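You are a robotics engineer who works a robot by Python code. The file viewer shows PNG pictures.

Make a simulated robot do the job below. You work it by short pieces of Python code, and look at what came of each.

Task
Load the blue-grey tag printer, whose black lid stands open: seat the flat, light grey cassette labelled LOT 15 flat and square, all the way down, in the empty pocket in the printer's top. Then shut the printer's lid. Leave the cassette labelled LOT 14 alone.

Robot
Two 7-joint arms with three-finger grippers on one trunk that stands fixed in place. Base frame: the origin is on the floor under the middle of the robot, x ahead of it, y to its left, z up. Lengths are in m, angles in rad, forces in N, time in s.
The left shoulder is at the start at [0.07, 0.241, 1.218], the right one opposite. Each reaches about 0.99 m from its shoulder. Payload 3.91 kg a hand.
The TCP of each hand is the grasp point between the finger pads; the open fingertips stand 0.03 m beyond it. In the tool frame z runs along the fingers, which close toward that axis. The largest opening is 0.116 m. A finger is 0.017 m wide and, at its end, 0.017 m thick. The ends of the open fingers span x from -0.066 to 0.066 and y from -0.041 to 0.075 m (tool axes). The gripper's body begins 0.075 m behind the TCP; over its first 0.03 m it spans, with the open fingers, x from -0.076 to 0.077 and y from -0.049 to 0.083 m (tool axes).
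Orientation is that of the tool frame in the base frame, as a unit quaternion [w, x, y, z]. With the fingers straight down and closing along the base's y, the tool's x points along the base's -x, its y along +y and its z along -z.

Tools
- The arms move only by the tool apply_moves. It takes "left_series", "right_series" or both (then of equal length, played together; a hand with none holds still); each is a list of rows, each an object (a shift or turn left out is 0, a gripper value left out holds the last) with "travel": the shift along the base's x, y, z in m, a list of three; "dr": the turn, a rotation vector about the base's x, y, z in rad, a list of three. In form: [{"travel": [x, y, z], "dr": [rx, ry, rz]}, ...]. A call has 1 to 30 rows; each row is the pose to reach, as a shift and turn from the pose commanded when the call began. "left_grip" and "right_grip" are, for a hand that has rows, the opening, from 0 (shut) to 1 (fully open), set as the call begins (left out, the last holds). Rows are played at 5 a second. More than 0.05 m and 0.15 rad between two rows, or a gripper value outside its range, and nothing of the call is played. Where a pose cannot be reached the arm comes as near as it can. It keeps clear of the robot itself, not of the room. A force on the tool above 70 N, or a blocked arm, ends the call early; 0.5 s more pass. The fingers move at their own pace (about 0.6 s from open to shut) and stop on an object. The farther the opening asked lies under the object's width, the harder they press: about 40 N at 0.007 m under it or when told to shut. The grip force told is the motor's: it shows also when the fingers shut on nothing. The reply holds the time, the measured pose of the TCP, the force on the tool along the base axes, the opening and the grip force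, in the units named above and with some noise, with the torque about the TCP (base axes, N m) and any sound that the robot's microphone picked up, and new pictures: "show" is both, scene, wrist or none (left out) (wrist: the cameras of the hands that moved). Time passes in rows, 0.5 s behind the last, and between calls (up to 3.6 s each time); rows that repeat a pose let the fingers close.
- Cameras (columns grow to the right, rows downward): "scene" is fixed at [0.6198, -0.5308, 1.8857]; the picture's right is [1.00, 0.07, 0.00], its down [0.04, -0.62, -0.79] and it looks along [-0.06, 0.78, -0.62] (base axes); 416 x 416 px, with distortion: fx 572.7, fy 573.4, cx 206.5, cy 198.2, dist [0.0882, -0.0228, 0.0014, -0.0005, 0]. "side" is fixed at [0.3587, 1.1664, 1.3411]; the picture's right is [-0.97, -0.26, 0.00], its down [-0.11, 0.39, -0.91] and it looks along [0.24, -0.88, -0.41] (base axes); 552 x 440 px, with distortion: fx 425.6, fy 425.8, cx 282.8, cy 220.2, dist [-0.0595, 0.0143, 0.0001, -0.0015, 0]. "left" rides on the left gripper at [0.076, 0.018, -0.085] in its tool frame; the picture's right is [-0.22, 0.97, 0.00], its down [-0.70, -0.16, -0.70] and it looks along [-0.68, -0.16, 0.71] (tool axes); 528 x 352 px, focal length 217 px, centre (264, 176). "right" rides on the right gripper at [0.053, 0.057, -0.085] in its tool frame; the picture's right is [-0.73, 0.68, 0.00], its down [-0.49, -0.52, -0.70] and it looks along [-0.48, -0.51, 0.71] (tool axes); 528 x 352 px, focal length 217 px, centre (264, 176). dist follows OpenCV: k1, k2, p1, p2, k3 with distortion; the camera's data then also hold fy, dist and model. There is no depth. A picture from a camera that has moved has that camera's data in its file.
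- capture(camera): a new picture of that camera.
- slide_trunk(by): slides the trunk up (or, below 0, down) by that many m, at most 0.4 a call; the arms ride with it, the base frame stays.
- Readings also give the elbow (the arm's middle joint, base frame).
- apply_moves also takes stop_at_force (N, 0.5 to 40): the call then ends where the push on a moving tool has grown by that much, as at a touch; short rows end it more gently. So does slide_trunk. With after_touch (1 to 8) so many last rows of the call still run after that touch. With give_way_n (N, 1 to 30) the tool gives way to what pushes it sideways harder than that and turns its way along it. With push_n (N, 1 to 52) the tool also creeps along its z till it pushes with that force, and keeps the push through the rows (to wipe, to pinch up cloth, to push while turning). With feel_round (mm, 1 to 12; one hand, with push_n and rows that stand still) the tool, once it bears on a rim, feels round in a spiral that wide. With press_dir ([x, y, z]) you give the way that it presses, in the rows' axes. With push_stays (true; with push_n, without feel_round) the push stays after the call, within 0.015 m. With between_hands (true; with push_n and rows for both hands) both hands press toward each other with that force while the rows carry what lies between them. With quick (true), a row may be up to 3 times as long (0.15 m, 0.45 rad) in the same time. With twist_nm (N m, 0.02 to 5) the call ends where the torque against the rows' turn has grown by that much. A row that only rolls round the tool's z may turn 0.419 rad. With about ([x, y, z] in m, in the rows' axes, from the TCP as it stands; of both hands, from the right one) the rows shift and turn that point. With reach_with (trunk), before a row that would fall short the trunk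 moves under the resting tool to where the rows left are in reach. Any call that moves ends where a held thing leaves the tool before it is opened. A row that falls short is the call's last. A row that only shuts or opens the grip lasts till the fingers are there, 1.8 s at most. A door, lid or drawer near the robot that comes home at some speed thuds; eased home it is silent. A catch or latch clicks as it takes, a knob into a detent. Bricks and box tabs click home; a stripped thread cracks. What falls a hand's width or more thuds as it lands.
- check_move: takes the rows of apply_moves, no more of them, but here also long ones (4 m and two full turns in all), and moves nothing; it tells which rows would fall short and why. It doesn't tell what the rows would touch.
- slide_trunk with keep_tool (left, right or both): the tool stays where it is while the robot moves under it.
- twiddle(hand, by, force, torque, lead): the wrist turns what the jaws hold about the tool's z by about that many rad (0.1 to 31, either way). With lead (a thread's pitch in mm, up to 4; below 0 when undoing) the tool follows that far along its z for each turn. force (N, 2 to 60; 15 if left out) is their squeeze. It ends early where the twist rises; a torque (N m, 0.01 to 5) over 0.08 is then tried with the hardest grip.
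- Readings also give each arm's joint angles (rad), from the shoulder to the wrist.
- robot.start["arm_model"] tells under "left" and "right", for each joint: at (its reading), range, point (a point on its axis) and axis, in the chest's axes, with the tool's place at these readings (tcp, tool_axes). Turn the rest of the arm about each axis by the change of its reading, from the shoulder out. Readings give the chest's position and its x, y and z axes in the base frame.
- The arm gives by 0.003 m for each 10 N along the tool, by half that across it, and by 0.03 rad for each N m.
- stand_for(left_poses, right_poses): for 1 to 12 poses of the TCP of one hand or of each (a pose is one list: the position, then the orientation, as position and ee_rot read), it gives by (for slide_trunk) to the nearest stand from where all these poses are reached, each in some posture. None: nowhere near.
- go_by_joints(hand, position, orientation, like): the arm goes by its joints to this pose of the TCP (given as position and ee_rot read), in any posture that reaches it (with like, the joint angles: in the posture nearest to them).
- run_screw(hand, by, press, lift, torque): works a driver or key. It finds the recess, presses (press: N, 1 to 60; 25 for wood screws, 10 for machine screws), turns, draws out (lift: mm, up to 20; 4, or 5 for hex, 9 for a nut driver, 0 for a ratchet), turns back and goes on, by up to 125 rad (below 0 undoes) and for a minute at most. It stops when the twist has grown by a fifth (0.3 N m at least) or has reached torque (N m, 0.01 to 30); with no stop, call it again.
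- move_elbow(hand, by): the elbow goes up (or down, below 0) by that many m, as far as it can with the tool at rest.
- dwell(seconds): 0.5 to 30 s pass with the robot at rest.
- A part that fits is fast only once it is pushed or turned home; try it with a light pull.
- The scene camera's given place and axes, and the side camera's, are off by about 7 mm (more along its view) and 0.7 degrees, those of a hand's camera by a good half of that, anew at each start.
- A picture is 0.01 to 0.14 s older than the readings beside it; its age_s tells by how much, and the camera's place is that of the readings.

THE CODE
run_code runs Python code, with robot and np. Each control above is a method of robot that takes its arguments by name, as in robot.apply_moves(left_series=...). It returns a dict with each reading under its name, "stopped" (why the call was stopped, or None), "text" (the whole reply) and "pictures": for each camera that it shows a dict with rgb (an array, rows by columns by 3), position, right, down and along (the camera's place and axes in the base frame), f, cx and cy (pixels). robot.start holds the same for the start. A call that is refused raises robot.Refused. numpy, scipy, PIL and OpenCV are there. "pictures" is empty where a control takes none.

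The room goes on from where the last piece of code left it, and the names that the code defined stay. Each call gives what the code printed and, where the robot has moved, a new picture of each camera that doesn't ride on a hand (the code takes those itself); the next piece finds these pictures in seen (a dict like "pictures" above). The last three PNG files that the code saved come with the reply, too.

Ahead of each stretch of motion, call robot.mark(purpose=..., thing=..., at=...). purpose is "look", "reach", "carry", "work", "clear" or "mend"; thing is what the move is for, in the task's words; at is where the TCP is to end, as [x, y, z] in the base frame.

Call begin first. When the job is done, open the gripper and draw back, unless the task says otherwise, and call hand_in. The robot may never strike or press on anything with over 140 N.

Request:
begin()

```text
The code runs in /workdir/runs/start0.
time: 0.0
left_position: [0.3889, 0.5958, 1.2903]
left_ee_rot: [-0.001, 0.001, 1.0, 0.0]
left_contact_force: [-0.4, 0.2, -1.0]
left_moment: [-0.02, 0.01, -0.02]
left_gripper_width: 0.1163
left_grasp_force: 0.1
left_joint angles: [2.862, -0.024, -1.026, 1.667, 0.742, -1.616, -0.581]
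left_elbow: [0.19, 0.2606, 1.57]
right_position: [0.4357, 0.018, 1.2469]
right_ee_rot: [-0.001, 0.001, 1.0, 0.0]
right_contact_force: [0.2, -0.1, -0.3]
right_moment: [0.04, -0.01, -0.03]
right_gripper_width: 0.1159
right_grasp_force: 0.1
right_joint angles: [2.391, 0.405, 1.356, 1.843, 1.742, 1.841, -2.388]
right_elbow: [0.313, -0.3585, 1.4725]
trunk travel left (down, up): [-0.755, 0.085]
chest position: [0.0043, 0.0025, 1.2177]
chest axes: [[1.0, -0.0002, -0.0031], [0.0002, 1.0, -0.0011], [0.0031, 0.0011, 1.0]]
at 0 s; pictures: scene, side
```

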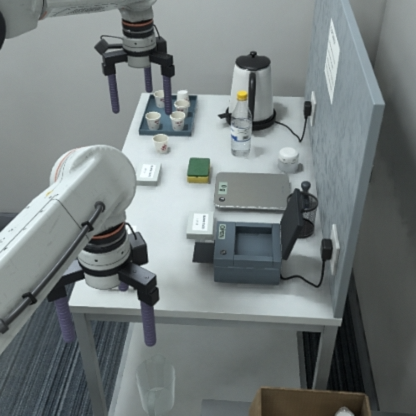

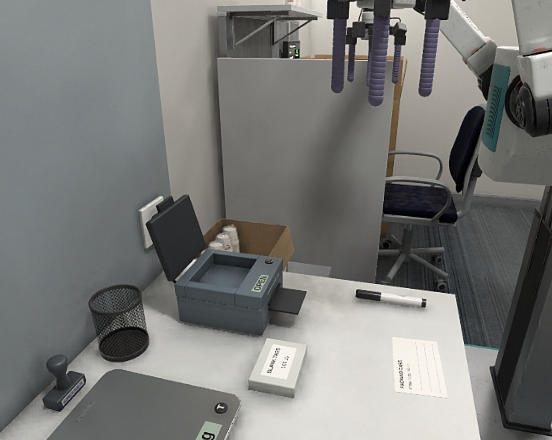

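```python
from PIL import Image
import cv2
print(robot.start.keys())
P=robot.start['pictures']
for k,v in P.items():
    print(k,{a:b for a,b in v.items() if a!='rgb'})
def sv(img,name,box=None,s=4):
    im=Image.fromarray(img)
    if box: im=im.crop(box)
    im=im.resize((int(im.width*s),int(im.height*s)),Image.BICUBIC); im.save(name)
sv(P['scene']['rgb'],'a.png',(120,140,340,310),5)
sv(P['side']['rgb'],'b.png',(130,180,350,410),5)
R=robot.capture(camera='right')
print(R.keys())
print({a:b for a,b in R['pictures']['right'].items() if a!='rgb'})
sv(R['pictures']['right']['rgb'],'c.png',None,2)
print(robot.start['arm_model'])
```

```text
dict_keys(['stopped', 'text', 'time', 'left_position', 'left_ee_rot', 'left_contact_force', 'left_moment', 'left_gripper_width', 'left_grasp_force', 'left_joint angles', 'left_elbow', 'right_position', 'right_ee_rot', 'right_contact_force', 'right_moment', 'right_gripper_width', 'right_grasp_force', 'right_joint angles', 'right_elbow', 'trunk travel left (down, up)', 'chest position', 'chest axes', 'pictures', 'arm_model'])
scene {'position': array([ 0.6198, -0.5308,  1.8857]), 'right': array([0.9975, 0.0703, 0.    ]), 'down': array([ 0.0434, -0.616 , -0.7866]), 'along': array([-0.0553,  0.7846, -0.6175]), 'f': 572.7, 'cx': 206.5, 'cy': 198.2, 'fy': 573.4, 'dist': array([ 0.0882, -0.0228,  0.0014, -0.0005,  0.    ]), 'model': 'radial', 'age_s': 0.1}
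right {'position': array([0.3818, 0.0737, 1.3327]), 'right': array([ 0.7325,  0.6807, -0.0008]), 'down': array([ 0.4864, -0.5227,  0.7001]), 'along': array([ 0.4761, -0.5132, -0.7141]), 'f': 216.7, 'cx': 264.0, 'cy': 176.0, 'age_s': 0.027}
left {'position': array([0.3118, 0.6133, 1.3748]), 'right': array([2.243e-01, 9.746e-01, 2.000e-04]), 'down': array([ 0.697 , -0.1605,  0.6989]), 'along': array([ 0.6812, -0.1567, -0.7152]), 'f': 216.7, 'cx': 264.0, 'cy': 176.0, 'age_s': 0.04}
side {'position': array([0.3587, 1.1664, 1.3411]), 'right': array([-0.9658, -0.2593,  0.    ]), 'down': array([-0.1059,  0.3944, -0.9128]), 'along': array([ 0.2367, -0.8816, -0.4084]), 'f': 425.6, 'cx': 282.8, 'cy': 220.2, 'fy': 425.8, 'dist': array([-0.0595,  0.0143,  0.0001, -0.0015,  0.    ]), 'model': 'radial', 'age_s': 0.048}
dict_keys(['stopped', 'text', 'taken', 'pictures'])
{'position': array([0.3818, 0.0737, 1.3327]), 'right': array([ 0.7325,  0.6807, -0.0008]), 'down': array([ 0.4864, -0.5227,  0.7001]), 'along': array([ 0.4761, -0.5132, -0.7141]), 'f': 216.7, 'cx': 264.0, 'cy': 176.0, 'age_s': 0.027}
{'left': {'at': [2.86164, -0.02426, -1.0259, 1.66627, 0.74142, -1.61617, -0.58137], 'range': [[-1.15192, 2.96706], [-0.40143, 2.56563], [-2.56563, 2.56563], [0.03491, 2.51327], [-2.86234, 2.86234], [-2.86234, 2.86234], [-3.00197, 3.00197]], 'point': [[0.0662, 0.1637, 0.0008], [0.0662, 0.2396, 0.0008], [0.0965, 0.2368, 0.1076], [0.1837, 0.2581, 0.3528], [0.2535, 0.3664, 0.3572], [0.3797, 0.5927, 0.301], [0.38, 0.5928, 0.246]], 'axis': [[0.0, -1.0, -0.0011], [-0.9619, -0.0003, 0.2733], [-0.2732, 0.0253, -0.9616], [-0.8192, 0.5179, 0.2464], [-0.4759, -0.8536, 0.2118], [0.4723, -0.7248, 0.5017], [-0.0059, -0.0018, 1.0]], 'slides': [False, False, False, False, False, False, False], 'tcp': [0.381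, 0.5931, 0.076], 'tool_axes': [[-1.0, 0.0005, -0.0059], [0.0005, 1.0, 0.0018], [0.0059, 0.0018, -1.0]]}, 'right': {'at': [2.39075, 0.40474, 1.35682, 1.84237, 1.74184, 1.84132, -2.38848], 'range': [[-1.15192, 2.96706], [-0.40143, 2.56563], [-2.56563, 2.56563], [0.03491, 2.51327], [-2.86234, 2.86234], [-2.86234, 2.86234], [-3.00197, 3.00197]], 'point': [[0.0662, -0.1664, 0.0004], [0.0662, -0.2423, 0.0003], [0.1356, -0.2862, 0.0751], [0.3111, -0.3592, 0.2541], [0.3636, -0.2426, 0.2706], [0.4257, 0.0149, 0.2581], [0.426, 0.015, 0.2031]], 'axis': [[0.0, -1.0, -0.0011], [0.7332, 0.0008, -0.68], [0.6251, -0.3946, 0.6735], [-0.6596, 0.1943, 0.726], [0.2343, 0.971, -0.047], [-0.5894, 0.633, -0.5019], [0.0048, 0.0017, -1.0]], 'slides': [False, False, False, False, False, False, False], 'tcp': [0.4268, 0.0153, 0.0331], 'tool_axes': [[-1.0, 0.0008, -0.0048], [0.0008, 1.0, 0.0017], [0.0048, 0.0017, -1.0]]}}
at 0 s; pictures: a.png, b.png, c.png
```

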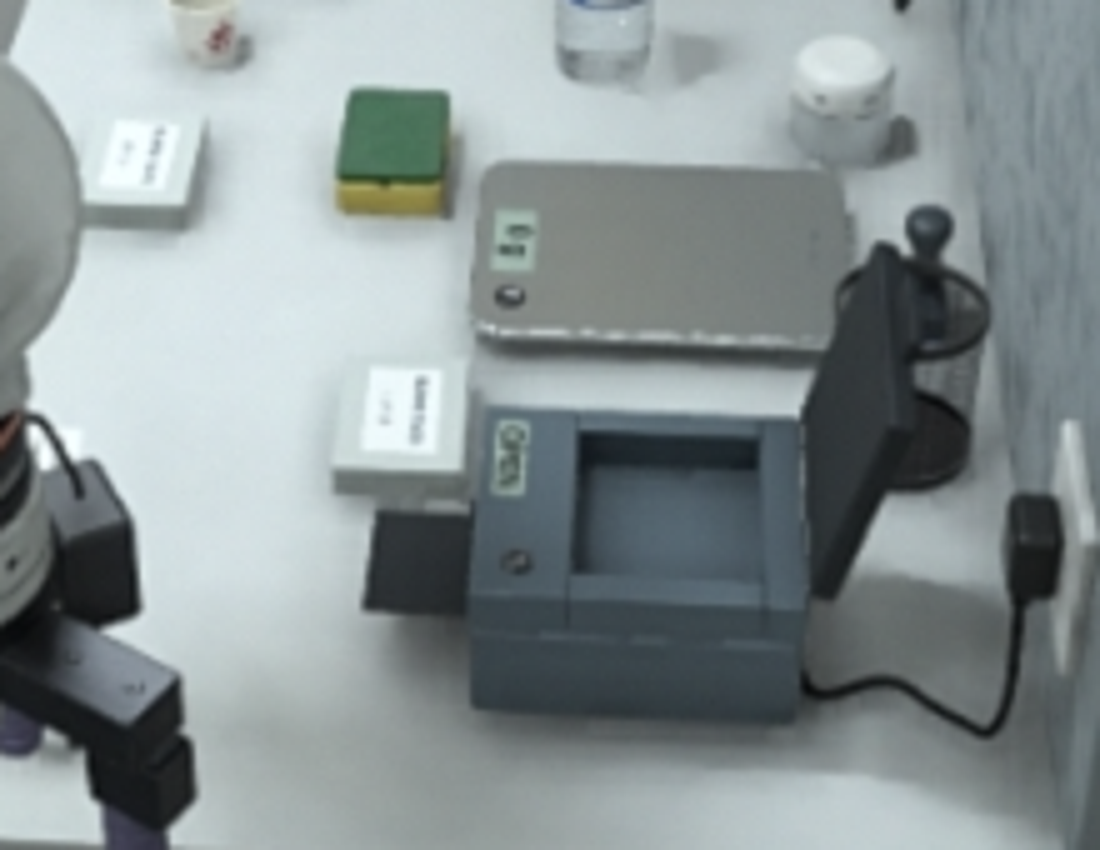

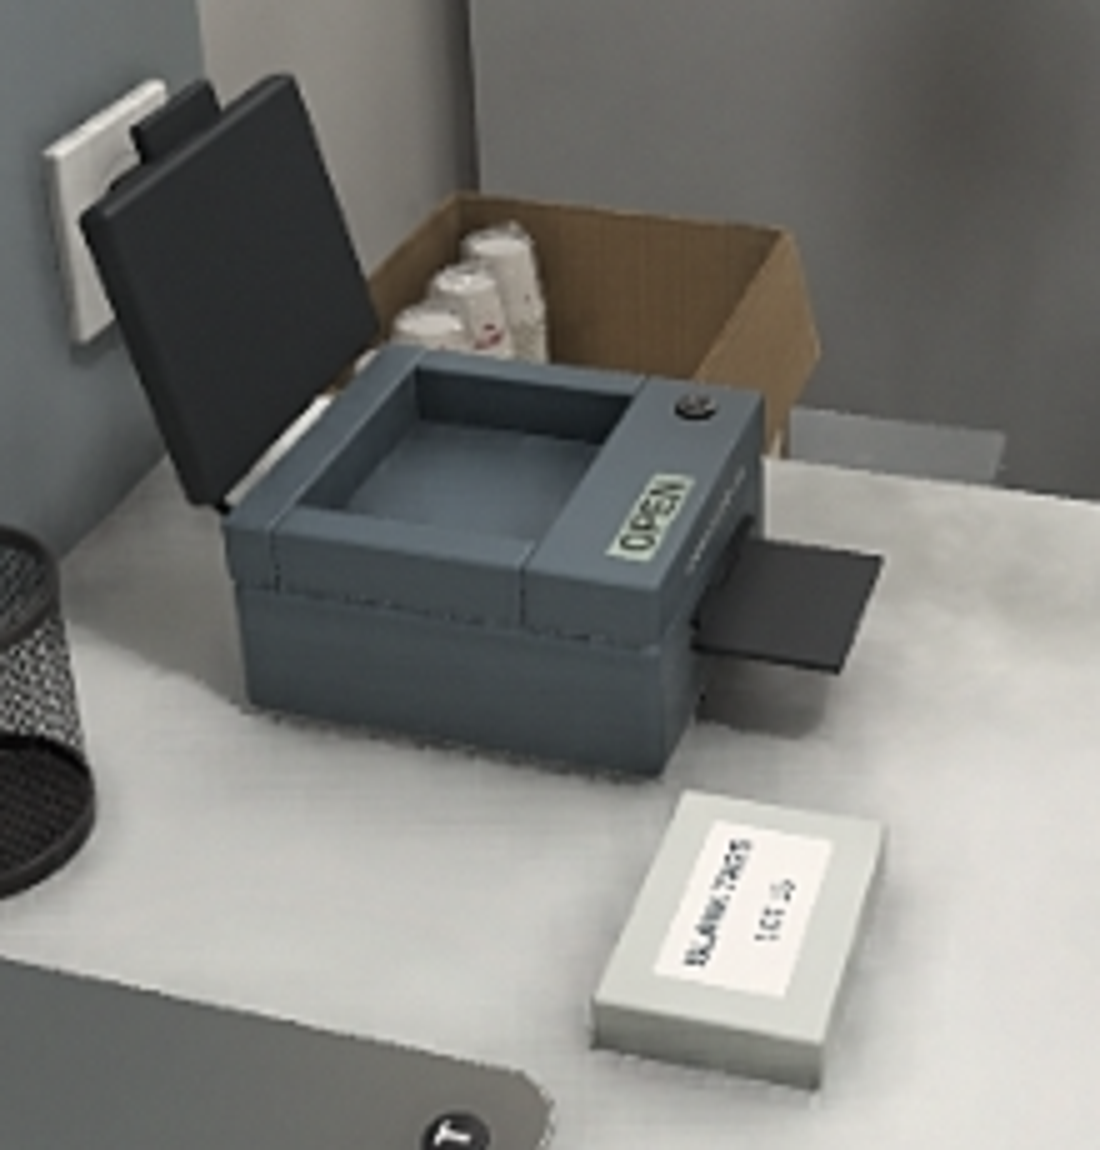

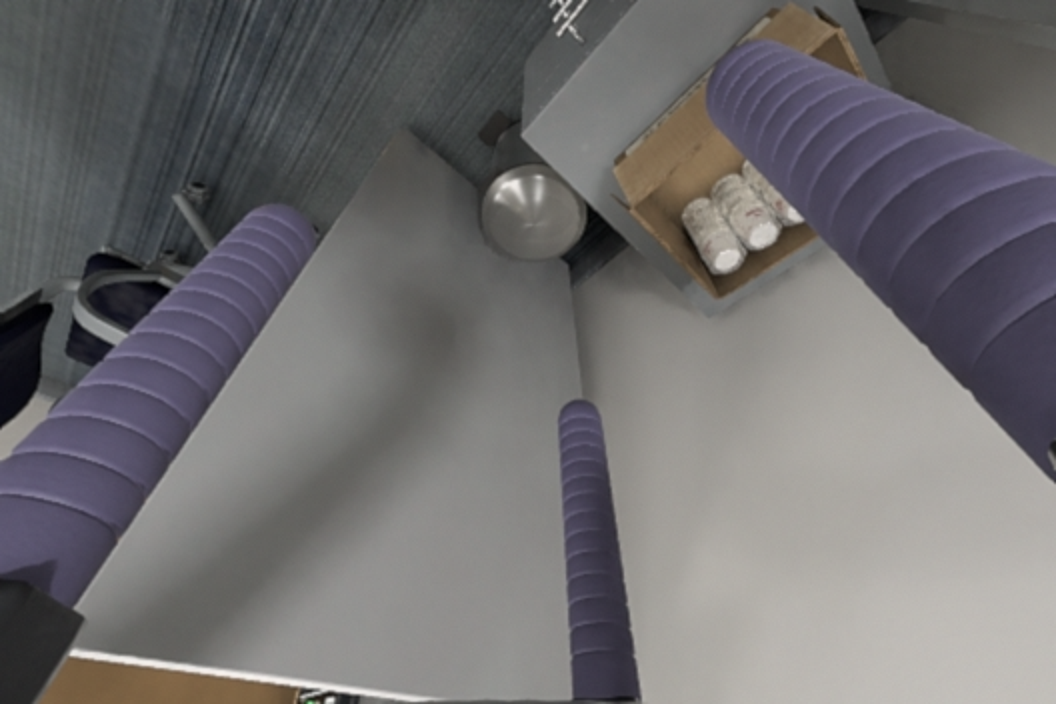

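```python
def ray(c,u,v):
    K=np.array([[c['f'],0,c['cx']],[0,c.get('fy',c['f']),c['cy']],[0,0,1.]])
    d=c.get('dist',np.zeros(5))
    x,y=cv2.undistortPoints(np.array([[[u,v]]],float),K,np.array(d,float))[0,0]
    r=c['right']*x+c['down']*y+c['along']
    return np.array(c['position']),r/np.linalg.norm(r)
def proj(c,p):
    p=np.atleast_2d(p)-c['position']
    q=np.c_[p@c['right'],p@c['down'],p@c['along']]
    K=np.array([[c['f'],0,c['cx']],[0,c.get('fy',c['f']),c['cy']],[0,0,1.]])
    return cv2.projectPoints(q,np.zeros(3),np.zeros(3),K,np.array(c.get('dist',np.zeros(5)),float))[0][:,0]
def tri(*rs):
    A=np.zeros((3,3));b=np.zeros(3)
    for o,d in rs:
        M=np.eye(3)-np.outer(d,d);A+=M;b+=M@o
    p=np.linalg.solve(A,b)
    return p,[round(float(np.linalg.norm(np.cross(p-o,d))),4) for o,d in rs]
def onz(c,u,v,z):
    o,d=ray(c,u,v);return o+d*(z-o[2])/d[2]
np.set_printoptions(precision=4,suppress=True)
def avg(cam,n=8):
    ims=[robot.capture(camera=cam)['pictures'][cam] for i in range(n)]
    c=dict(ims[-1]);c['rgb']=np.mean([i['rgb'] for i in ims],0).round().astype(np.uint8);return c
SC=avg('scene');SD=avg('side');L0=avg('left')
A=lambda x,y:(120+x/5-.5,140+y/5-.5)
B=lambda x,y:(130+x/5-.5,180+y/5-.5)
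pairs={'pocket -x+y':((579,430),(533,541)),'pocket +x+y':((759,436),(290,508)),'pocket +x-y':((762,580),(418,368)),'pocket -x-y':((573,573),(635,395)),
'top -x+y':((486,407),(660,590)),'top -x-y':((472,596),(765,390)),'button':((516,560),(695,405)),
'cas -x-y':((333,467),(886,823)),'cas +x-y':((462,473),(685,791)),'cas +x+y':((470,358),(592,1002)),'cas -x+y':((350,356),(822,1043)),
'tray -x-y':((363,608),(884,556)),'tray -x+y':((377,511),(840,670)),'T':((510,294),(455,1138))}
for k,(a,b) in pairs.items(): print(k,*tri(ray(SC,*A(*a)),ray(SD,*B(*b))))
sv(L0['rgb'],'a.png',None,2.5)
sv(SD['rgb'],'b.png',(240,330,320,405),12)
sv(SC['rgb'],'c.png',(125,150,225,250),10)
```

```text
pocket -x+y [0.6091 0.5755 0.9281] [0.0065, 0.0065]
pocket +x+y [0.7015 0.5772 0.9277] [0.0057, 0.0057]
pocket +x-y [0.6993 0.4696 0.9296] [0.007, 0.007]
pocket -x-y [0.608  0.4687 0.9295] [0.008, 0.008]
top -x+y [0.559  0.5914 0.9269] [0.0082, 0.0082]
top -x-y [0.56   0.451  0.9288] [0.0084, 0.0084]
button [0.5809 0.4742 0.9316] [0.0073, 0.0073]
cas -x-y [0.475  0.6136 0.8622] [0.0092, 0.0092]
cas +x-y [0.545  0.6135 0.8613] [0.0088, 0.0088]
cas +x+y [0.5438 0.7123 0.8596] [0.0083, 0.0083]
cas -x+y [0.4742 0.7106 0.8593] [0.0101, 0.0101]
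tray -x-y [0.5033 0.487  0.8827] [0.0089, 0.0089]
tray -x+y [0.5038 0.5597 0.881 ] [0.0091, 0.0091]
T [0.5637 0.7715 0.8597] [0.0081, 0.0081]
at 0 s; pictures: a.png, b.png, c.png
```

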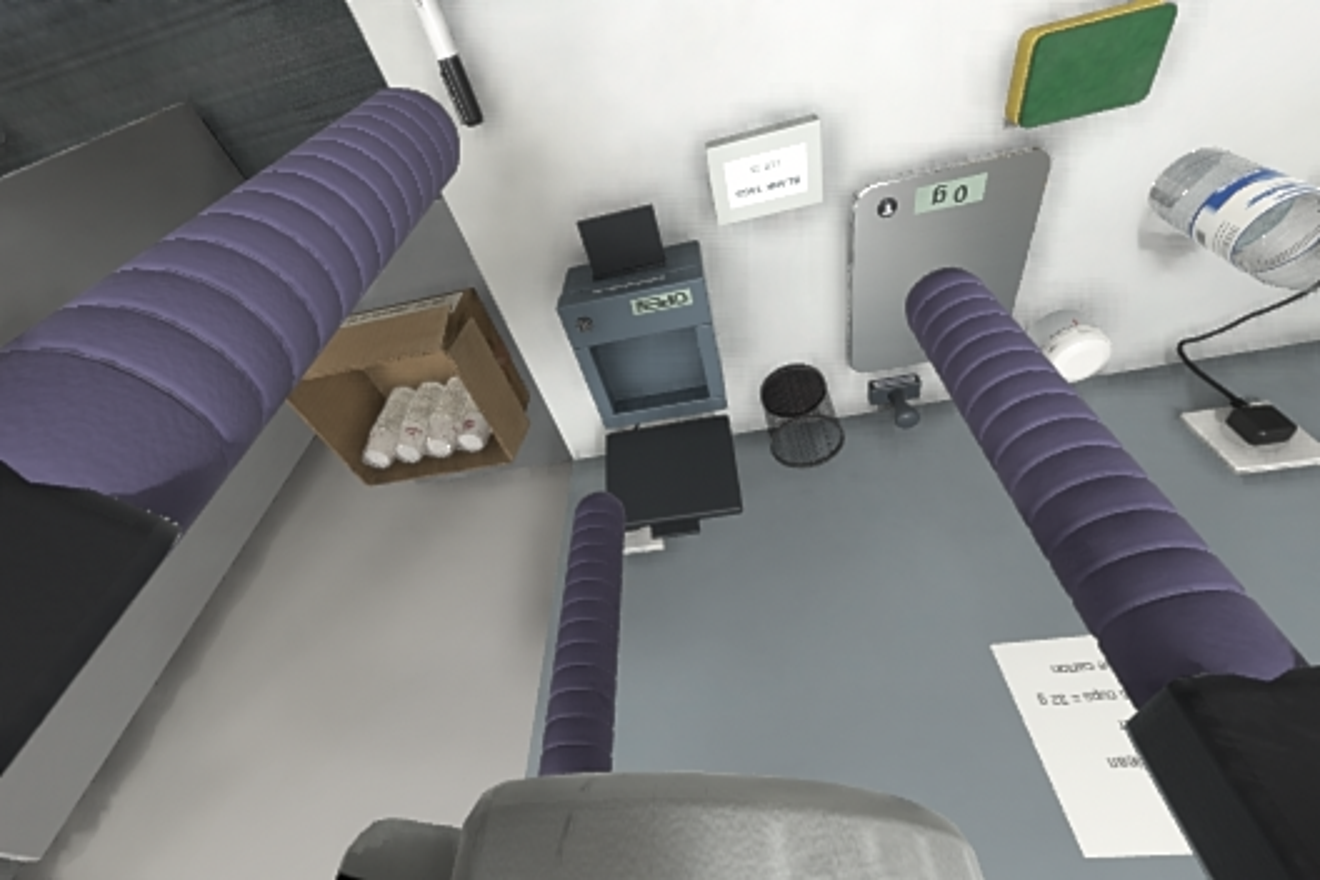

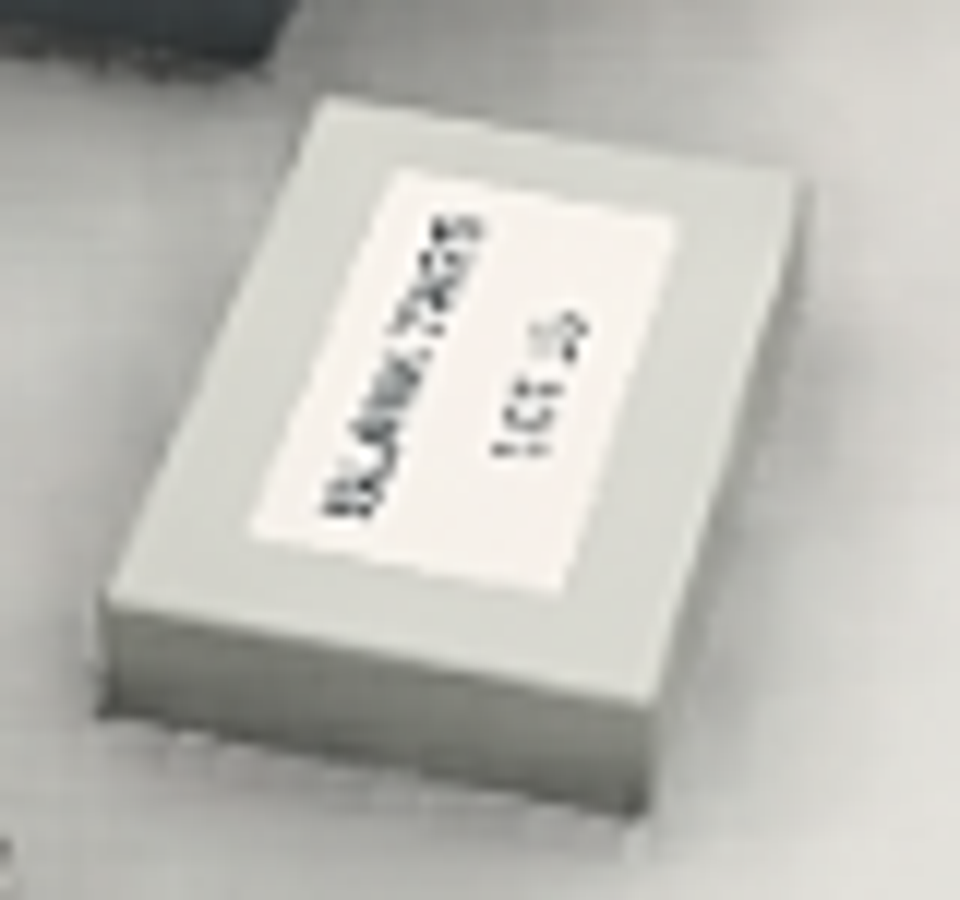

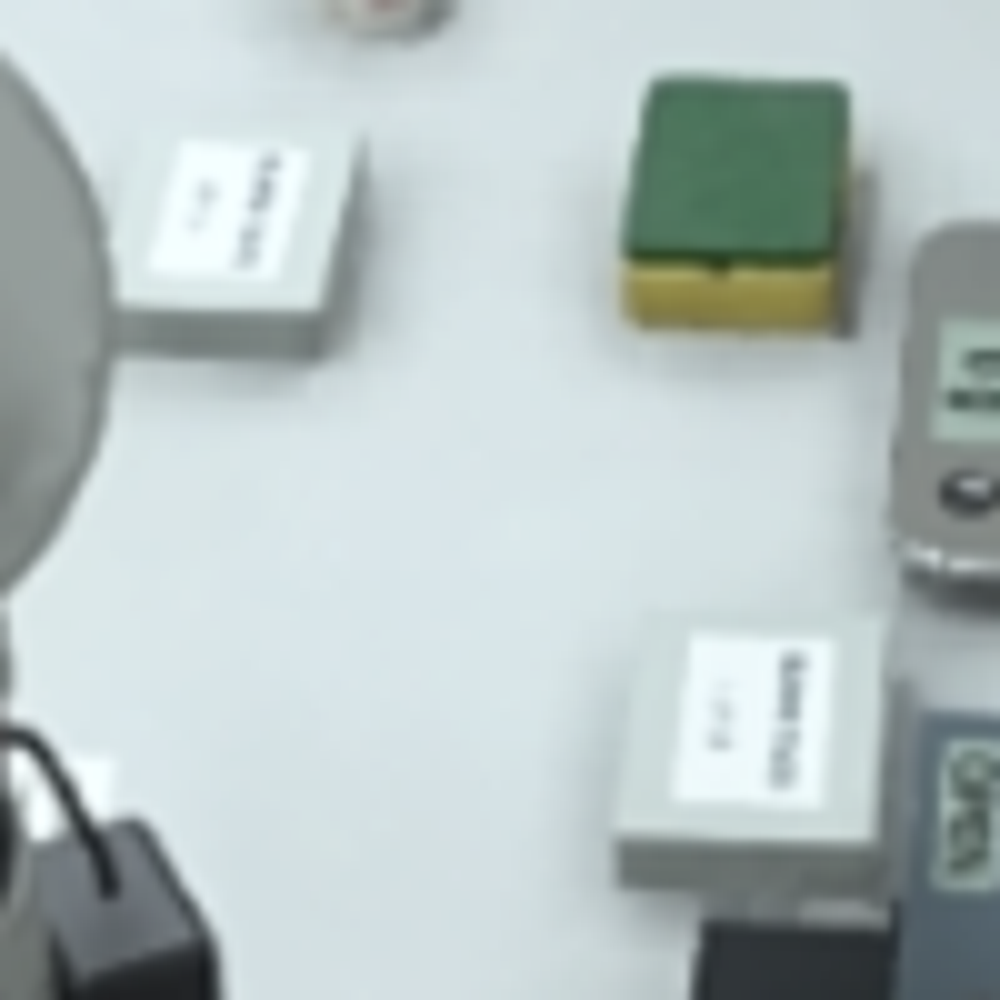

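```python
sv(L0['rgb'],'a.png',(210,35,345,225),7)
sv(SD['rgb'],'b.png',(310,0,470,120),7)
sv(SC['rgb'],'c.png',(85,0,205,125),8)
```

```text
at 0 s; pictures: a.png, b.png, c.png
```

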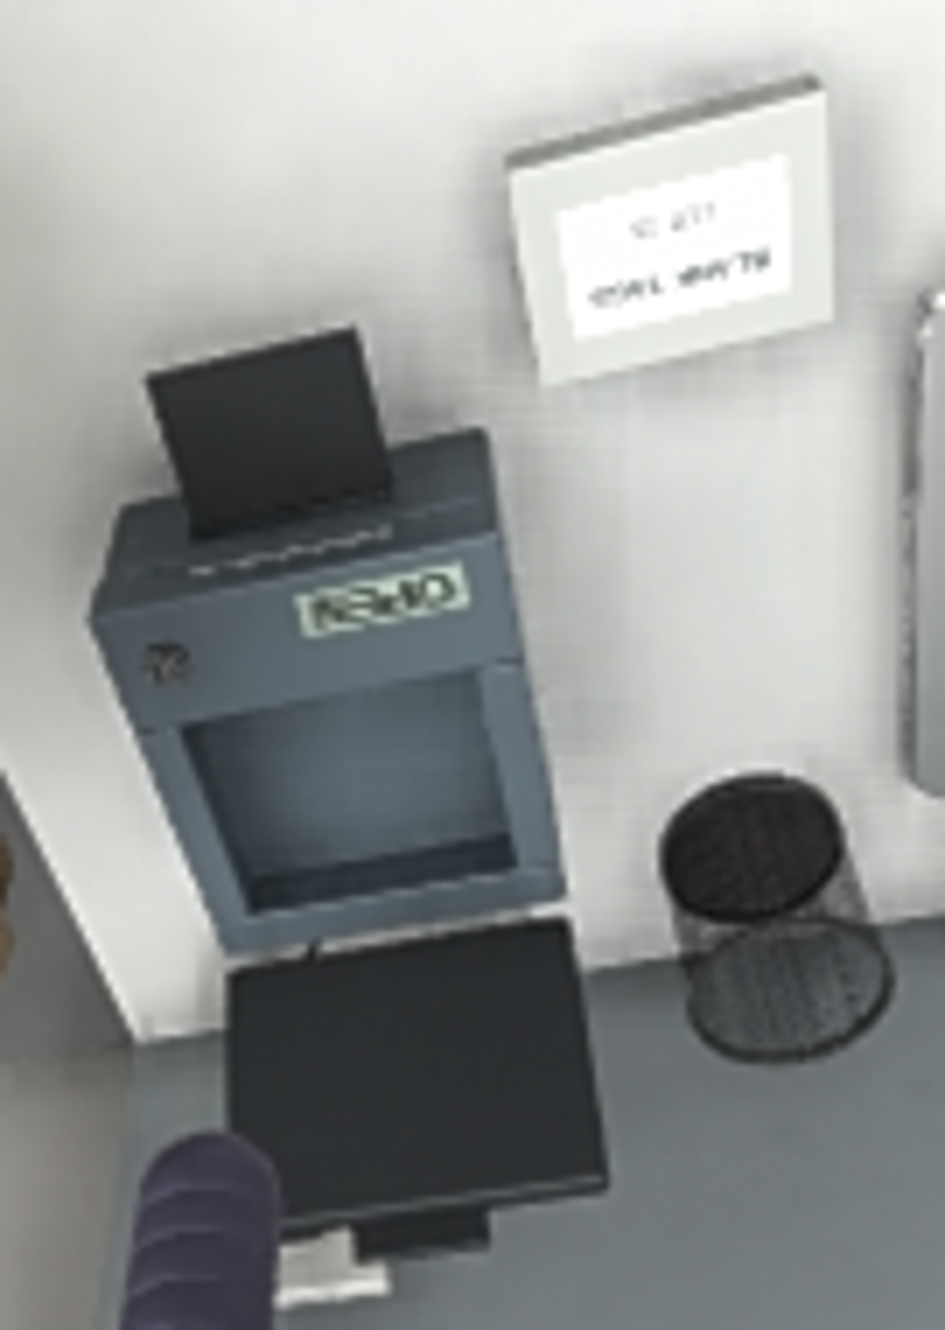

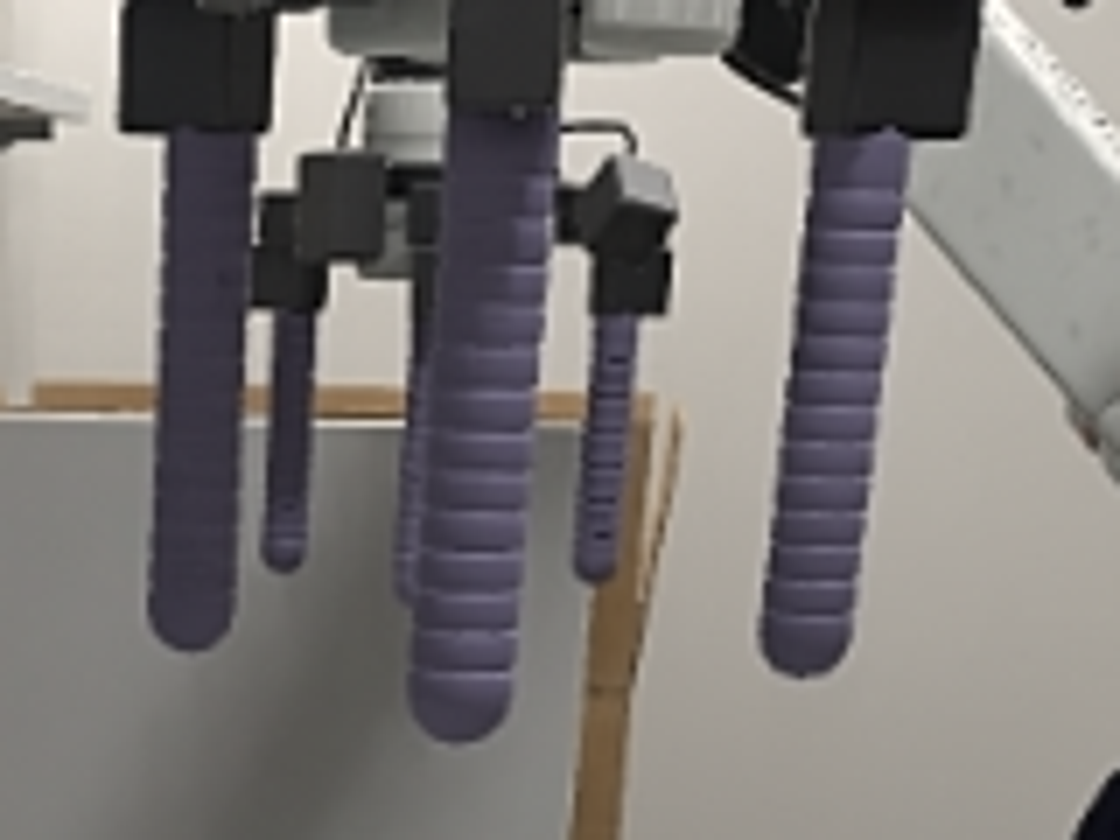

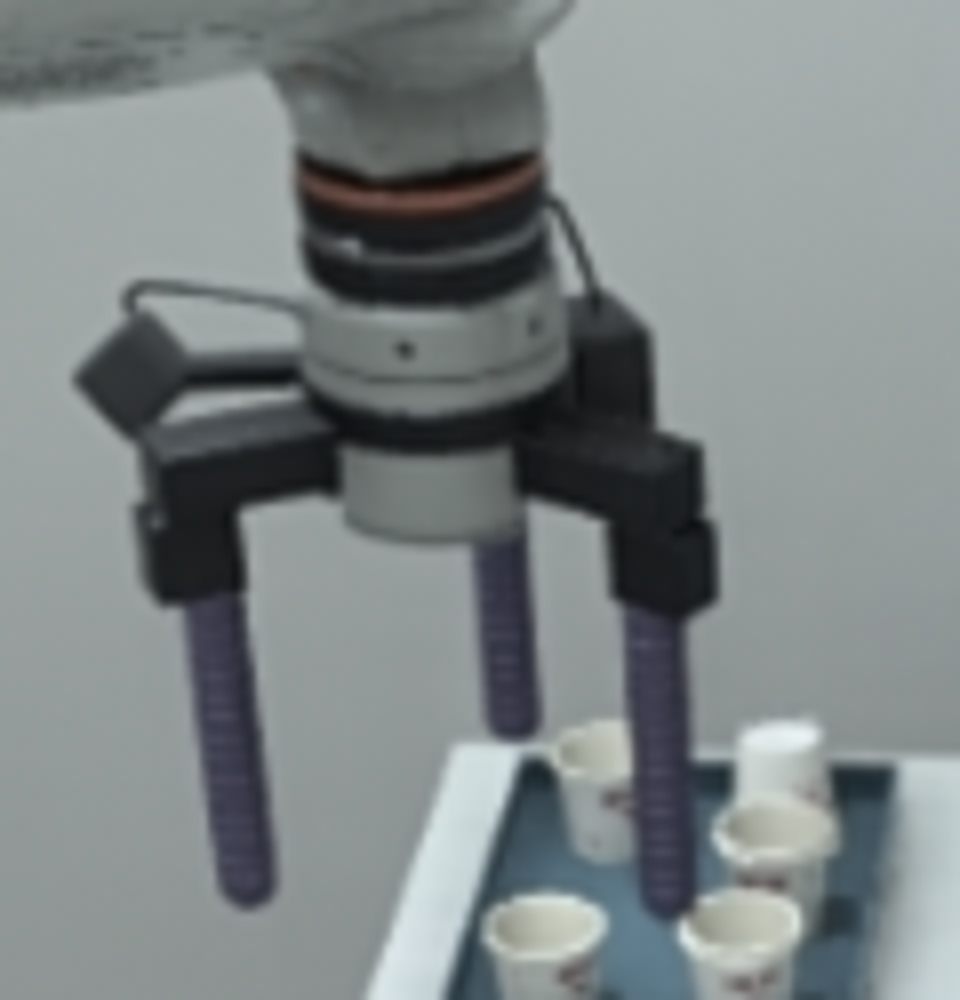

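```python
from scipy.spatial.transform import Rotation as Rot
from scipy.optimize import least_squares
def q2R(q): return Rot.from_quat([q[1],q[2],q[3],q[0]])
def R2q(R):
    q=R.as_quat();return [float(q[3]),float(q[0]),float(q[1]),float(q[2])]
def tips(pos,q,w):
    r=w/2+.0085
    return np.array(pos)+q2R(q).apply([[0,r,.0215],[.866*r,-.5*r,.0215],[-.866*r,-.5*r,.0215]])
S=robot.start
TL=tips(S['left_position'],S['left_ee_rot'],.116);TR=tips(S['right_position'],S['right_ee_rot'],.116)
def crop(x0,y0,s): return lambda x,y:(x0+x/s-.5,y0+y/s-.5)
Lc=crop(210,35,7);Sf=crop(310,0,7);Cf=crop(85,0,8);Sc2=crop(240,330,12);Cc2=crop(125,150,10);Lf=crop(0,0,2.5)
cams={'sc':SC,'sd':SD,'l0':L0}
def adj(c,p,hand=False):
    c=dict(c)
    M=np.c_[c['right'],c['down'],c['along']]
    c['position']=c['position']+M@p[:3]
    M2=M@Rot.from_rotvec(p[3:6]).as_matrix()
    c['right'],c['down'],c['along']=M2.T
    return c
names=['px','py','pz','pyaw','pa','pb','pd','front','back','hw','tz','cx','cy','cyaw','ca','cb','ch']
x0=np.array([.655,.522,.928,0,.046,.053,.025,.095,.07,.07,.84,.51,.662,0,.035,.049,.022])
def model(m):
    m=dict(zip(names,m));pts={}
    Rp=Rot.from_euler('z',m['pyaw']);Rc=Rot.from_euler('z',m['cyaw'])
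    for sx,a in((-1,'-'),(1,'+')):
        for sy,b in((-1,'-'),(1,'+')):
            pts['p'+a+b]=np.array([m['px'],m['py'],m['pz']])+Rp.apply([sx*m['pa'],sy*m['pb'],0])
            pts['f'+a+b]=pts['p'+a+b]-[0,0,m['pd']]
            pts['t'+a+b]=np.array([m['px'],m['py'],m['pz']])+Rp.apply([-m['front'] if sx<0 else m['back'],sy*m['hw'],0])
            pts['b'+a+b]=np.r_[pts['t'+a+b][:2],m['tz']]
            pts['d'+a+b]=np.array([m['cx'],m['cy'],m['tz']])+Rc.apply([sx*m['ca'],sy*m['cb'],0])
            pts['c'+a+b]=pts['d'+a+b]+[0,0,m['ch']]
    for i in range(3): pts['L%d'%i]=TL[i];pts['R%d'%i]=TR[i]
    return pts
obs=[]
for k,n in {'pocket -x+y':'p-+','pocket +x+y':'p++','pocket +x-y':'p+-','pocket -x-y':'p--','top -x+y':'t-+','top -x-y':'t--'}.items():
    obs+=[('sc',n,A(*pairs[k][0])),('sd',n,B(*pairs[k][1]))]
obs+=[('sd','f+-',B(418,418)),('sd','b-+',B(660,778)),('sd','b++',B(250,708)),('sd','t++',B(222,522)),('sc','b--',A(473,708)),('sc','b+-',A(797,722)),('sc','f++',A(757,470)),('sc','t+-',A(808,610))]
obs+=[('sd','c+-',Sc2(325,95)),('sd','c--',Sc2(803,172)),('sd','c-+',Sc2(655,705)),('sd','c++',Sc2(103,600)),('sd','d++',Sc2(100,715)),('sd','d-+',Sc2(645,818))]
obs+=[('sc','c--',Cc2(616,835)),('sc','c+-',Cc2(875,845)),('sc','d--',Cc2(618,888)),('sc','c++',Cc2(890,620))]
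obs+=[('l0',n,Lc(*p)) for n,p in {'c--':(510,172),'c-+':(825,90),'c++':(833,318),'c+-':(542,387),'d--':(505,157),'d-+':(815,74),'p--':(180,724),'p-+':(480,667),'p++':(519,866),'p+-':(247,914),'t--':(90,618),'t-+':(503,530),'t++':(567,897),'t+-':(226,956),'b-+':(486,427),'b--':(120,508)}.items()]
obs+=[('sd','L0',Sf(460,692)),('sd','L1',Sf(806,632)),('sd','L2',Sf(191,608)),('sd','R1',Sf(595,563)),('sd','R2',Sf(284,553)),('sc','L0',Cf(514,714)),('sc','L1',Cf(248,882)),('sc','L2',Cf(668,892))]
def unpack(x):
    cc={k:adj(c,x[0:6] if k=='sc' else x[6:12] if k=='sd' else x[12:18]) for k,c in cams.items()}
    return cc,model(x[18:])
def res(x):
    cc,pts=unpack(x)
    r=[(proj(cc[c],pts[n])[0]-uv)/.5 for c,n,uv in obs]
    pr=np.r_[x[0:6]/[.005,.005,.01,.008,.008,.008],x[6:12]/[.005,.005,.01,.008,.008,.008],x[12:18]/[.003,.003,.004,.005,.005,.005]]
    return np.r_[np.ravel(r),pr]
def solve(xi):
    s=least_squares(res,xi,x_scale=.01)
    sd=np.sqrt(np.diag(np.linalg.inv(s.jac.T@s.jac)))
    print(s.x[:18].reshape(3,6),'cost',s.cost,len(obs))
    for n,v,e in zip(names,s.x[18:],sd[18:]):print(n,round(v,4),'+-',round(e,4))
    r=s.fun[:2*len(obs)].reshape(-1,2)*.5
    print([(o[0],o[1],e.round(1).tolist()) for o,e in zip(obs,r) if np.abs(e).max()>.8])
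    return s.x
X=solve(np.r_[np.zeros(18),x0])
cc,pts=unpack(X)
print((proj(cc['l0'],TL)+.5)*2.5,(proj(L0,TL)+.5)*2.5)
for k,(a,b,c) in {'lid top +y inner':((880,245),(92,218),(608,1180)),'lid bot +y inner':((803,415),(200,505),(570,918))}.items():
    print(k,*tri(ray(cc['sc'],*A(*a)),ray(cc['sd'],*B(*b)),ray(cc['l0'],*Lc(*c))))
print('lid top -y',*tri(ray(cc['sc'],*A(893,432)),ray(cc['sd'],*B(293,77))))
print('lid bot -y',*tri(ray(cc['sc'],*A(812,592)),ray(cc['sd'],*B(380,335)),ray(cc['l0'],*Lc(228,970))))
print('tab +y',*tri(ray(cc['sd'],*B(134,128)),ray(cc['l0'],*Lc(490,1245))))
print('tab -y',*tri(ray(cc['sd'],*B(207,79)),ray(cc['l0'],*Lc(356,1260))))
```

```text
[[-0.0029  0.0039  0.0005  0.0072 -0.0093  0.0114]
 [-0.0022  0.0007  0.0109  0.0013  0.002  -0.0014]
 [-0.0013  0.005  -0.004  -0.0029  0.0028 -0.0015]] cost 33.28593516549715 54
px 0.6437 +- 0.0016
py 0.5277 +- 0.0022
pz 0.9329 +- 0.0019
pyaw 0.0019 +- 0.0033
pa 0.0454 +- 0.0004
pb 0.0538 +- 0.0005
pd 0.0234 +- 0.0011
front 0.0935 +- 0.0007
back 0.0649 +- 0.0007
hw 0.0691 +- 0.0005
tz 0.8529 +- 0.0023
cx 0.4996 +- 0.0013
cy 0.6664 +- 0.0021
cyaw 0.016 +- 0.0048
ca 0.0344 +- 0.0003
cb 0.0488 +- 0.0004
ch 0.0169 +- 0.0007
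[('sd', 'b-+', [0.2, 0.9]), ('sc', 'b--', [-0.1, 0.8]), ('sd', 'd++', [0.5, -0.9]), ('sc', 'c++', [-0.1, -0.8])]
[[948.1299 296.0322]
 [424.7856 130.1459]
 [605.0573 508.2891]] [[953.1749 314.9326]
 [409.5101 148.4929]
 [601.3524 527.0519]]
lid top +y inner [0.743  0.5967 1.0451] [0.0015, 0.001, 0.0008]
lid bot +y inner [0.7144 0.5964 0.9374] [0.0035, 0.0027, 0.0008]
lid top -y [0.7404 0.4568 1.0442] [0.0002, 0.0002]
lid bot -y [0.7107 0.4602 0.9391] [0.0015, 0.0018, 0.0018]
tab +y [0.7532 0.5517 1.059 ] [0.0005, 0.0005]
tab -y [0.751  0.5031 1.0595] [0.0003, 0.0003]
at 0 s; pictures: none, as the robot has not moved
```

```python
p0=np.array(S['left_position'])
way=[(.4996,.672,.98),(.4996,.672,.887),(.4996,.672,.99),(.644,.535,.99),(.644,.535,.964),(.644,.55,1.11),(.72,.56,1.11),(.72,.56,1.06),(.63,.56,1.05),(.56,.56,.975)]
print(robot.check_move(left_series=[{'travel':(np.array(w)-p0).tolist()} for w in way])['text'])
tz=X[18+names.index('tz')]
print('wall foot',onz(cc['l0'],*Lc(140,1042),tz),onz(cc['l0'],*Lc(600,970),tz),onz(cc['l0'],*Lc(930,918),tz))
print('socket',tri(ray(cc['sd'],*B(50,155)),ray(cc['l0'],*Lc(388,1290)),ray(cc['sc'],*A(1068,421))))
print('scale corner',onz(cc['l0'],*Lf(853,190),tz+.015))
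# finger outline in the hand camera
im=L0['rgb'].astype(float)
pur=(im[...,2]-im[...,1]>8)&(im[...,0]-im[...,1]>1)
pur=cv2.morphologyEx(pur.astype(np.uint8),cv2.MORPH_OPEN,np.ones((3,3)))
pur=cv2.morphologyEx(pur,cv2.MORPH_CLOSE,np.ones((3,3)))
cs=[c[:,0] for c in cv2.findContours(pur,cv2.RETR_EXTERNAL,cv2.CHAIN_APPROX_NONE)[0] if len(c)>100]
v=L0['rgb'].copy()
for c in cs: v[c[:,1],c[:,0]]=[255,0,0];print(len(c),c.mean(0))
sv(v,'a.png',None,2.5)
```

```text
every row is in reach
wall foot [0.8274 0.3704 0.8529] [0.8288 0.6032 0.8529] [0.8296 0.7575 0.8529]
socket (array([0.8254, 0.4985, 1.0201]), [0.0011, 0.0019, 0.0013])
scale corner [0.5298 0.7425 0.8679]
256 [234.3984 256.0078]
420 [435.8524 200.1524]
472 [ 88.0699 124.4068]
at 0 s; pictures: scene, side, a.png
```

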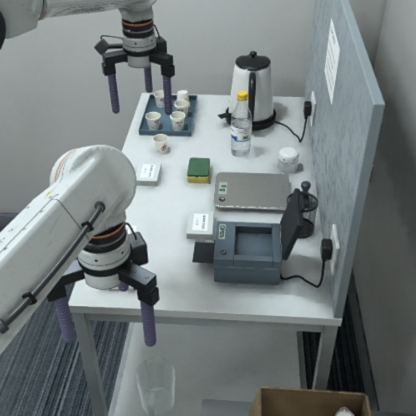

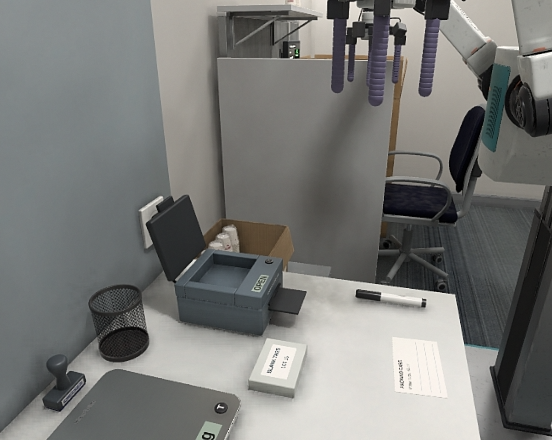

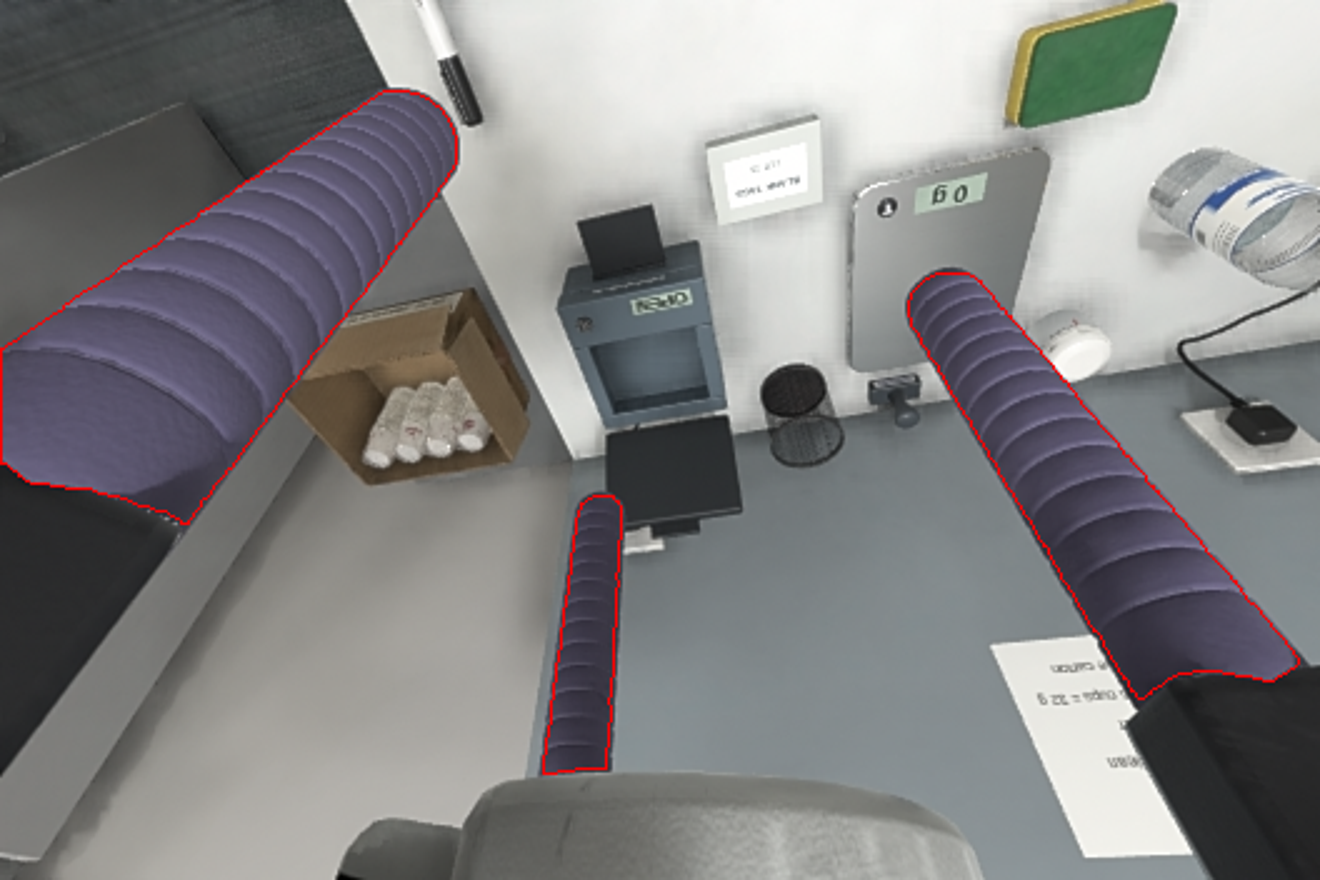

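```python
from scipy.ndimage import map_coordinates, gaussian_filter1d
def subedge(img,p,n,w=2.5):
    t=np.arange(-w,w+.01,.25)
    pr=np.stack([map_coordinates(img[...,k].astype(float),[p[1]+t*n[1],p[0]+t*n[0]],order=1,mode='nearest') for k in range(3)],1)
    g=np.linalg.norm(gaussian_filter1d(pr,2,axis=0,order=1,mode='nearest'),axis=1)
    ww=np.clip(g-.6*g.max(),0,None)
    return p+n*(ww@t)/(ww.sum()+1e-9),g.max()*4
fo=[]
for c,i,ok in zip(cs,(2,0,1),(lambda p:p[1]<300,lambda p:p[1]<245,lambda p:p[0]>15 and p[1]<180)):
    c=c.astype(float);sm=gaussian_filter1d(c,3,axis=0,mode='wrap');d=np.gradient(sm,axis=0)
    for p,t in list(zip(sm,d))[::3]:
        if ok(p):
            n=np.array([t[1],-t[0]]);n/=np.linalg.norm(n)
            fo.append((i,subedge(L0['rgb'],p,n)[0]))
ax=q2R(S['left_ee_rot']).apply([0,0,1.])
fi=np.array([f[0] for f in fo]);fuv=np.array([f[1] for f in fo])
def fres(p,rad=.0085):
    c=adj(L0,p)
    D=np.outer((fuv[:,0]-c['cx'])/c['f'],c['right'])+np.outer((fuv[:,1]-c['cy'])/c['f'],c['down'])+c['along']
    D/=np.linalg.norm(D,axis=1)[:,None]
    W=TL[fi]-c['position']
    Wp=W-D*(W*D).sum(1)[:,None];Ap=ax-D*(D@ax)[:,None]
    s=np.minimum(-(Wp*Ap).sum(1)/(Ap*Ap).sum(1),0)
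    dist=np.linalg.norm(Wp+Ap*s[:,None],axis=1)
    return (dist-rad)/np.linalg.norm(W+ax*s[:,None],axis=1)*c['f']
s=least_squares(lambda p:fres(p[:6],p[6]),np.r_[np.zeros(6),.0085],x_scale=.01,loss='soft_l1')
print(s.x,np.std(s.fun),np.sqrt(np.diag(np.linalg.inv(s.jac.T@s.jac))))
res0=res
def res(x): return np.r_[res0(x),fres(x[12:18],frad)/1.5]
frad=s.x[6]
X=solve(X)
```

```text
[-0.0001  0.0015 -0.0023 -0.0071  0.0053  0.0004  0.0083] 0.3362467188068027 [0.0003 0.0003 0.0002 0.002  0.0021 0.0013 0.    ]
[[-0.0032  0.0036  0.0066  0.0079 -0.0095  0.0106]
 [-0.0026  0.0009  0.0099  0.0007  0.0026 -0.0024]
 [-0.      0.0017 -0.0025 -0.0061  0.004  -0.0005]] cost 42.749825961650835 54
px 0.6427 +- 0.0015
py 0.5301 +- 0.0012
pz 0.9332 +- 0.0018
pyaw 0.0019 +- 0.003
pa 0.0453 +- 0.0004
pb 0.0536 +- 0.0005
pd 0.0232 +- 0.0011
front 0.0933 +- 0.0006
back 0.0648 +- 0.0007
hw 0.0688 +- 0.0005
tz 0.8533 +- 0.0022
cx 0.4991 +- 0.001
cy 0.6681 +- 0.0011
cyaw 0.0165 +- 0.0046
ca 0.0343 +- 0.0003
cb 0.0486 +- 0.0004
ch 0.0169 +- 0.0007
[('sd', 'p++', [0.8, -0.2]), ('sd', 'b-+', [0.1, 0.9]), ('sd', 'd++', [0.5, -1.0])]
at 0 s; pictures: none, as the robot has not moved
```

```python
from scipy.spatial.transform import Slerp
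from scipy.interpolate import BSpline
RD=q2R([0,0,1,0])
cur={'p':np.array(S['left_position']),'R':q2R(S['left_ee_rot'])}
def yawR(a): return Rot.from_euler('z',a)*RD
def rows_of(poses): return [{'travel':(np.array(p)-cur['p']).tolist(),'dr':(R*cur['R'].inv()).as_rotvec().tolist()} for p,R in poses]
def path(ctrl,R1,n):
    C=np.array([cur['p']]+[np.array(c) for c in ctrl]);k=min(2,len(C)-1)
    sp=BSpline(np.r_[[0]*k,np.linspace(0,1,len(C)-k+1),[1]*k],C,k)
    u=np.linspace(0,1,400);Q=sp(u);L=np.r_[0,np.cumsum(np.linalg.norm(np.diff(Q,axis=0),axis=1))]
    e=(1-np.cos(np.pi*np.arange(1,n+1)/n))/2
    sl=Slerp([0,1],Rot.concatenate([cur['R'],R1]))
    return [(sp(np.interp(a*L[-1],L,u)),sl(min(a,1))) for a in e]
def play(poses,**kw):
    r=robot.apply_moves(left_series=rows_of(poses),**kw)
    if r['stopped']: cur['p']=np.array(r['left_position']);cur['R']=q2R(r['left_ee_rot'])
    else: cur['p']=np.array(poses[-1][0]);cur['R']=poses[-1][1]
    print('\n'.join(l for l in r['text'].split('\n') if not l.startswith(('right_','chest axes'))));print('stopped',r['stopped'],'cmd',cur['p'])
    return r
robot.mark(purpose='reach',thing='cassette labelled LOT 15',at=[.499,.674,.887])
r1=play(path([(.499,.674,1.10),(.499,.674,.955)],yawR(.0165),14),left_grip=.88)
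L1=avg('left');SD1=avg('side');SC1=avg('scene')
sv(L1['rgb'],'a.png',None,2.5)
```

```text
time: 3.9
left_position: [0.4987, 0.6724, 0.9555]
left_ee_rot: [0.002, -0.009, 1.0, -0.001]
left_contact_force: [0.4, -0.3, -0.2]
left_moment: [0.01, -0.01, 0.02]
left_gripper_width: 0.1023
left_grasp_force: 0.2
left_joint angles: [2.227, 0.328, -0.82, 1.484, 0.899, -1.035, -0.895]
left_elbow: [0.3536, 0.3837, 1.4088]
left joints allow a turn about the tool's z of: [3.316, -4.014]
trunk travel left (down, up): [-0.755, 0.085]
chest position: [0.0041, 0.0016, 1.2179]
stopped None cmd [0.499 0.674 0.955]
at 4 s; pictures: scene, side, a.png
```

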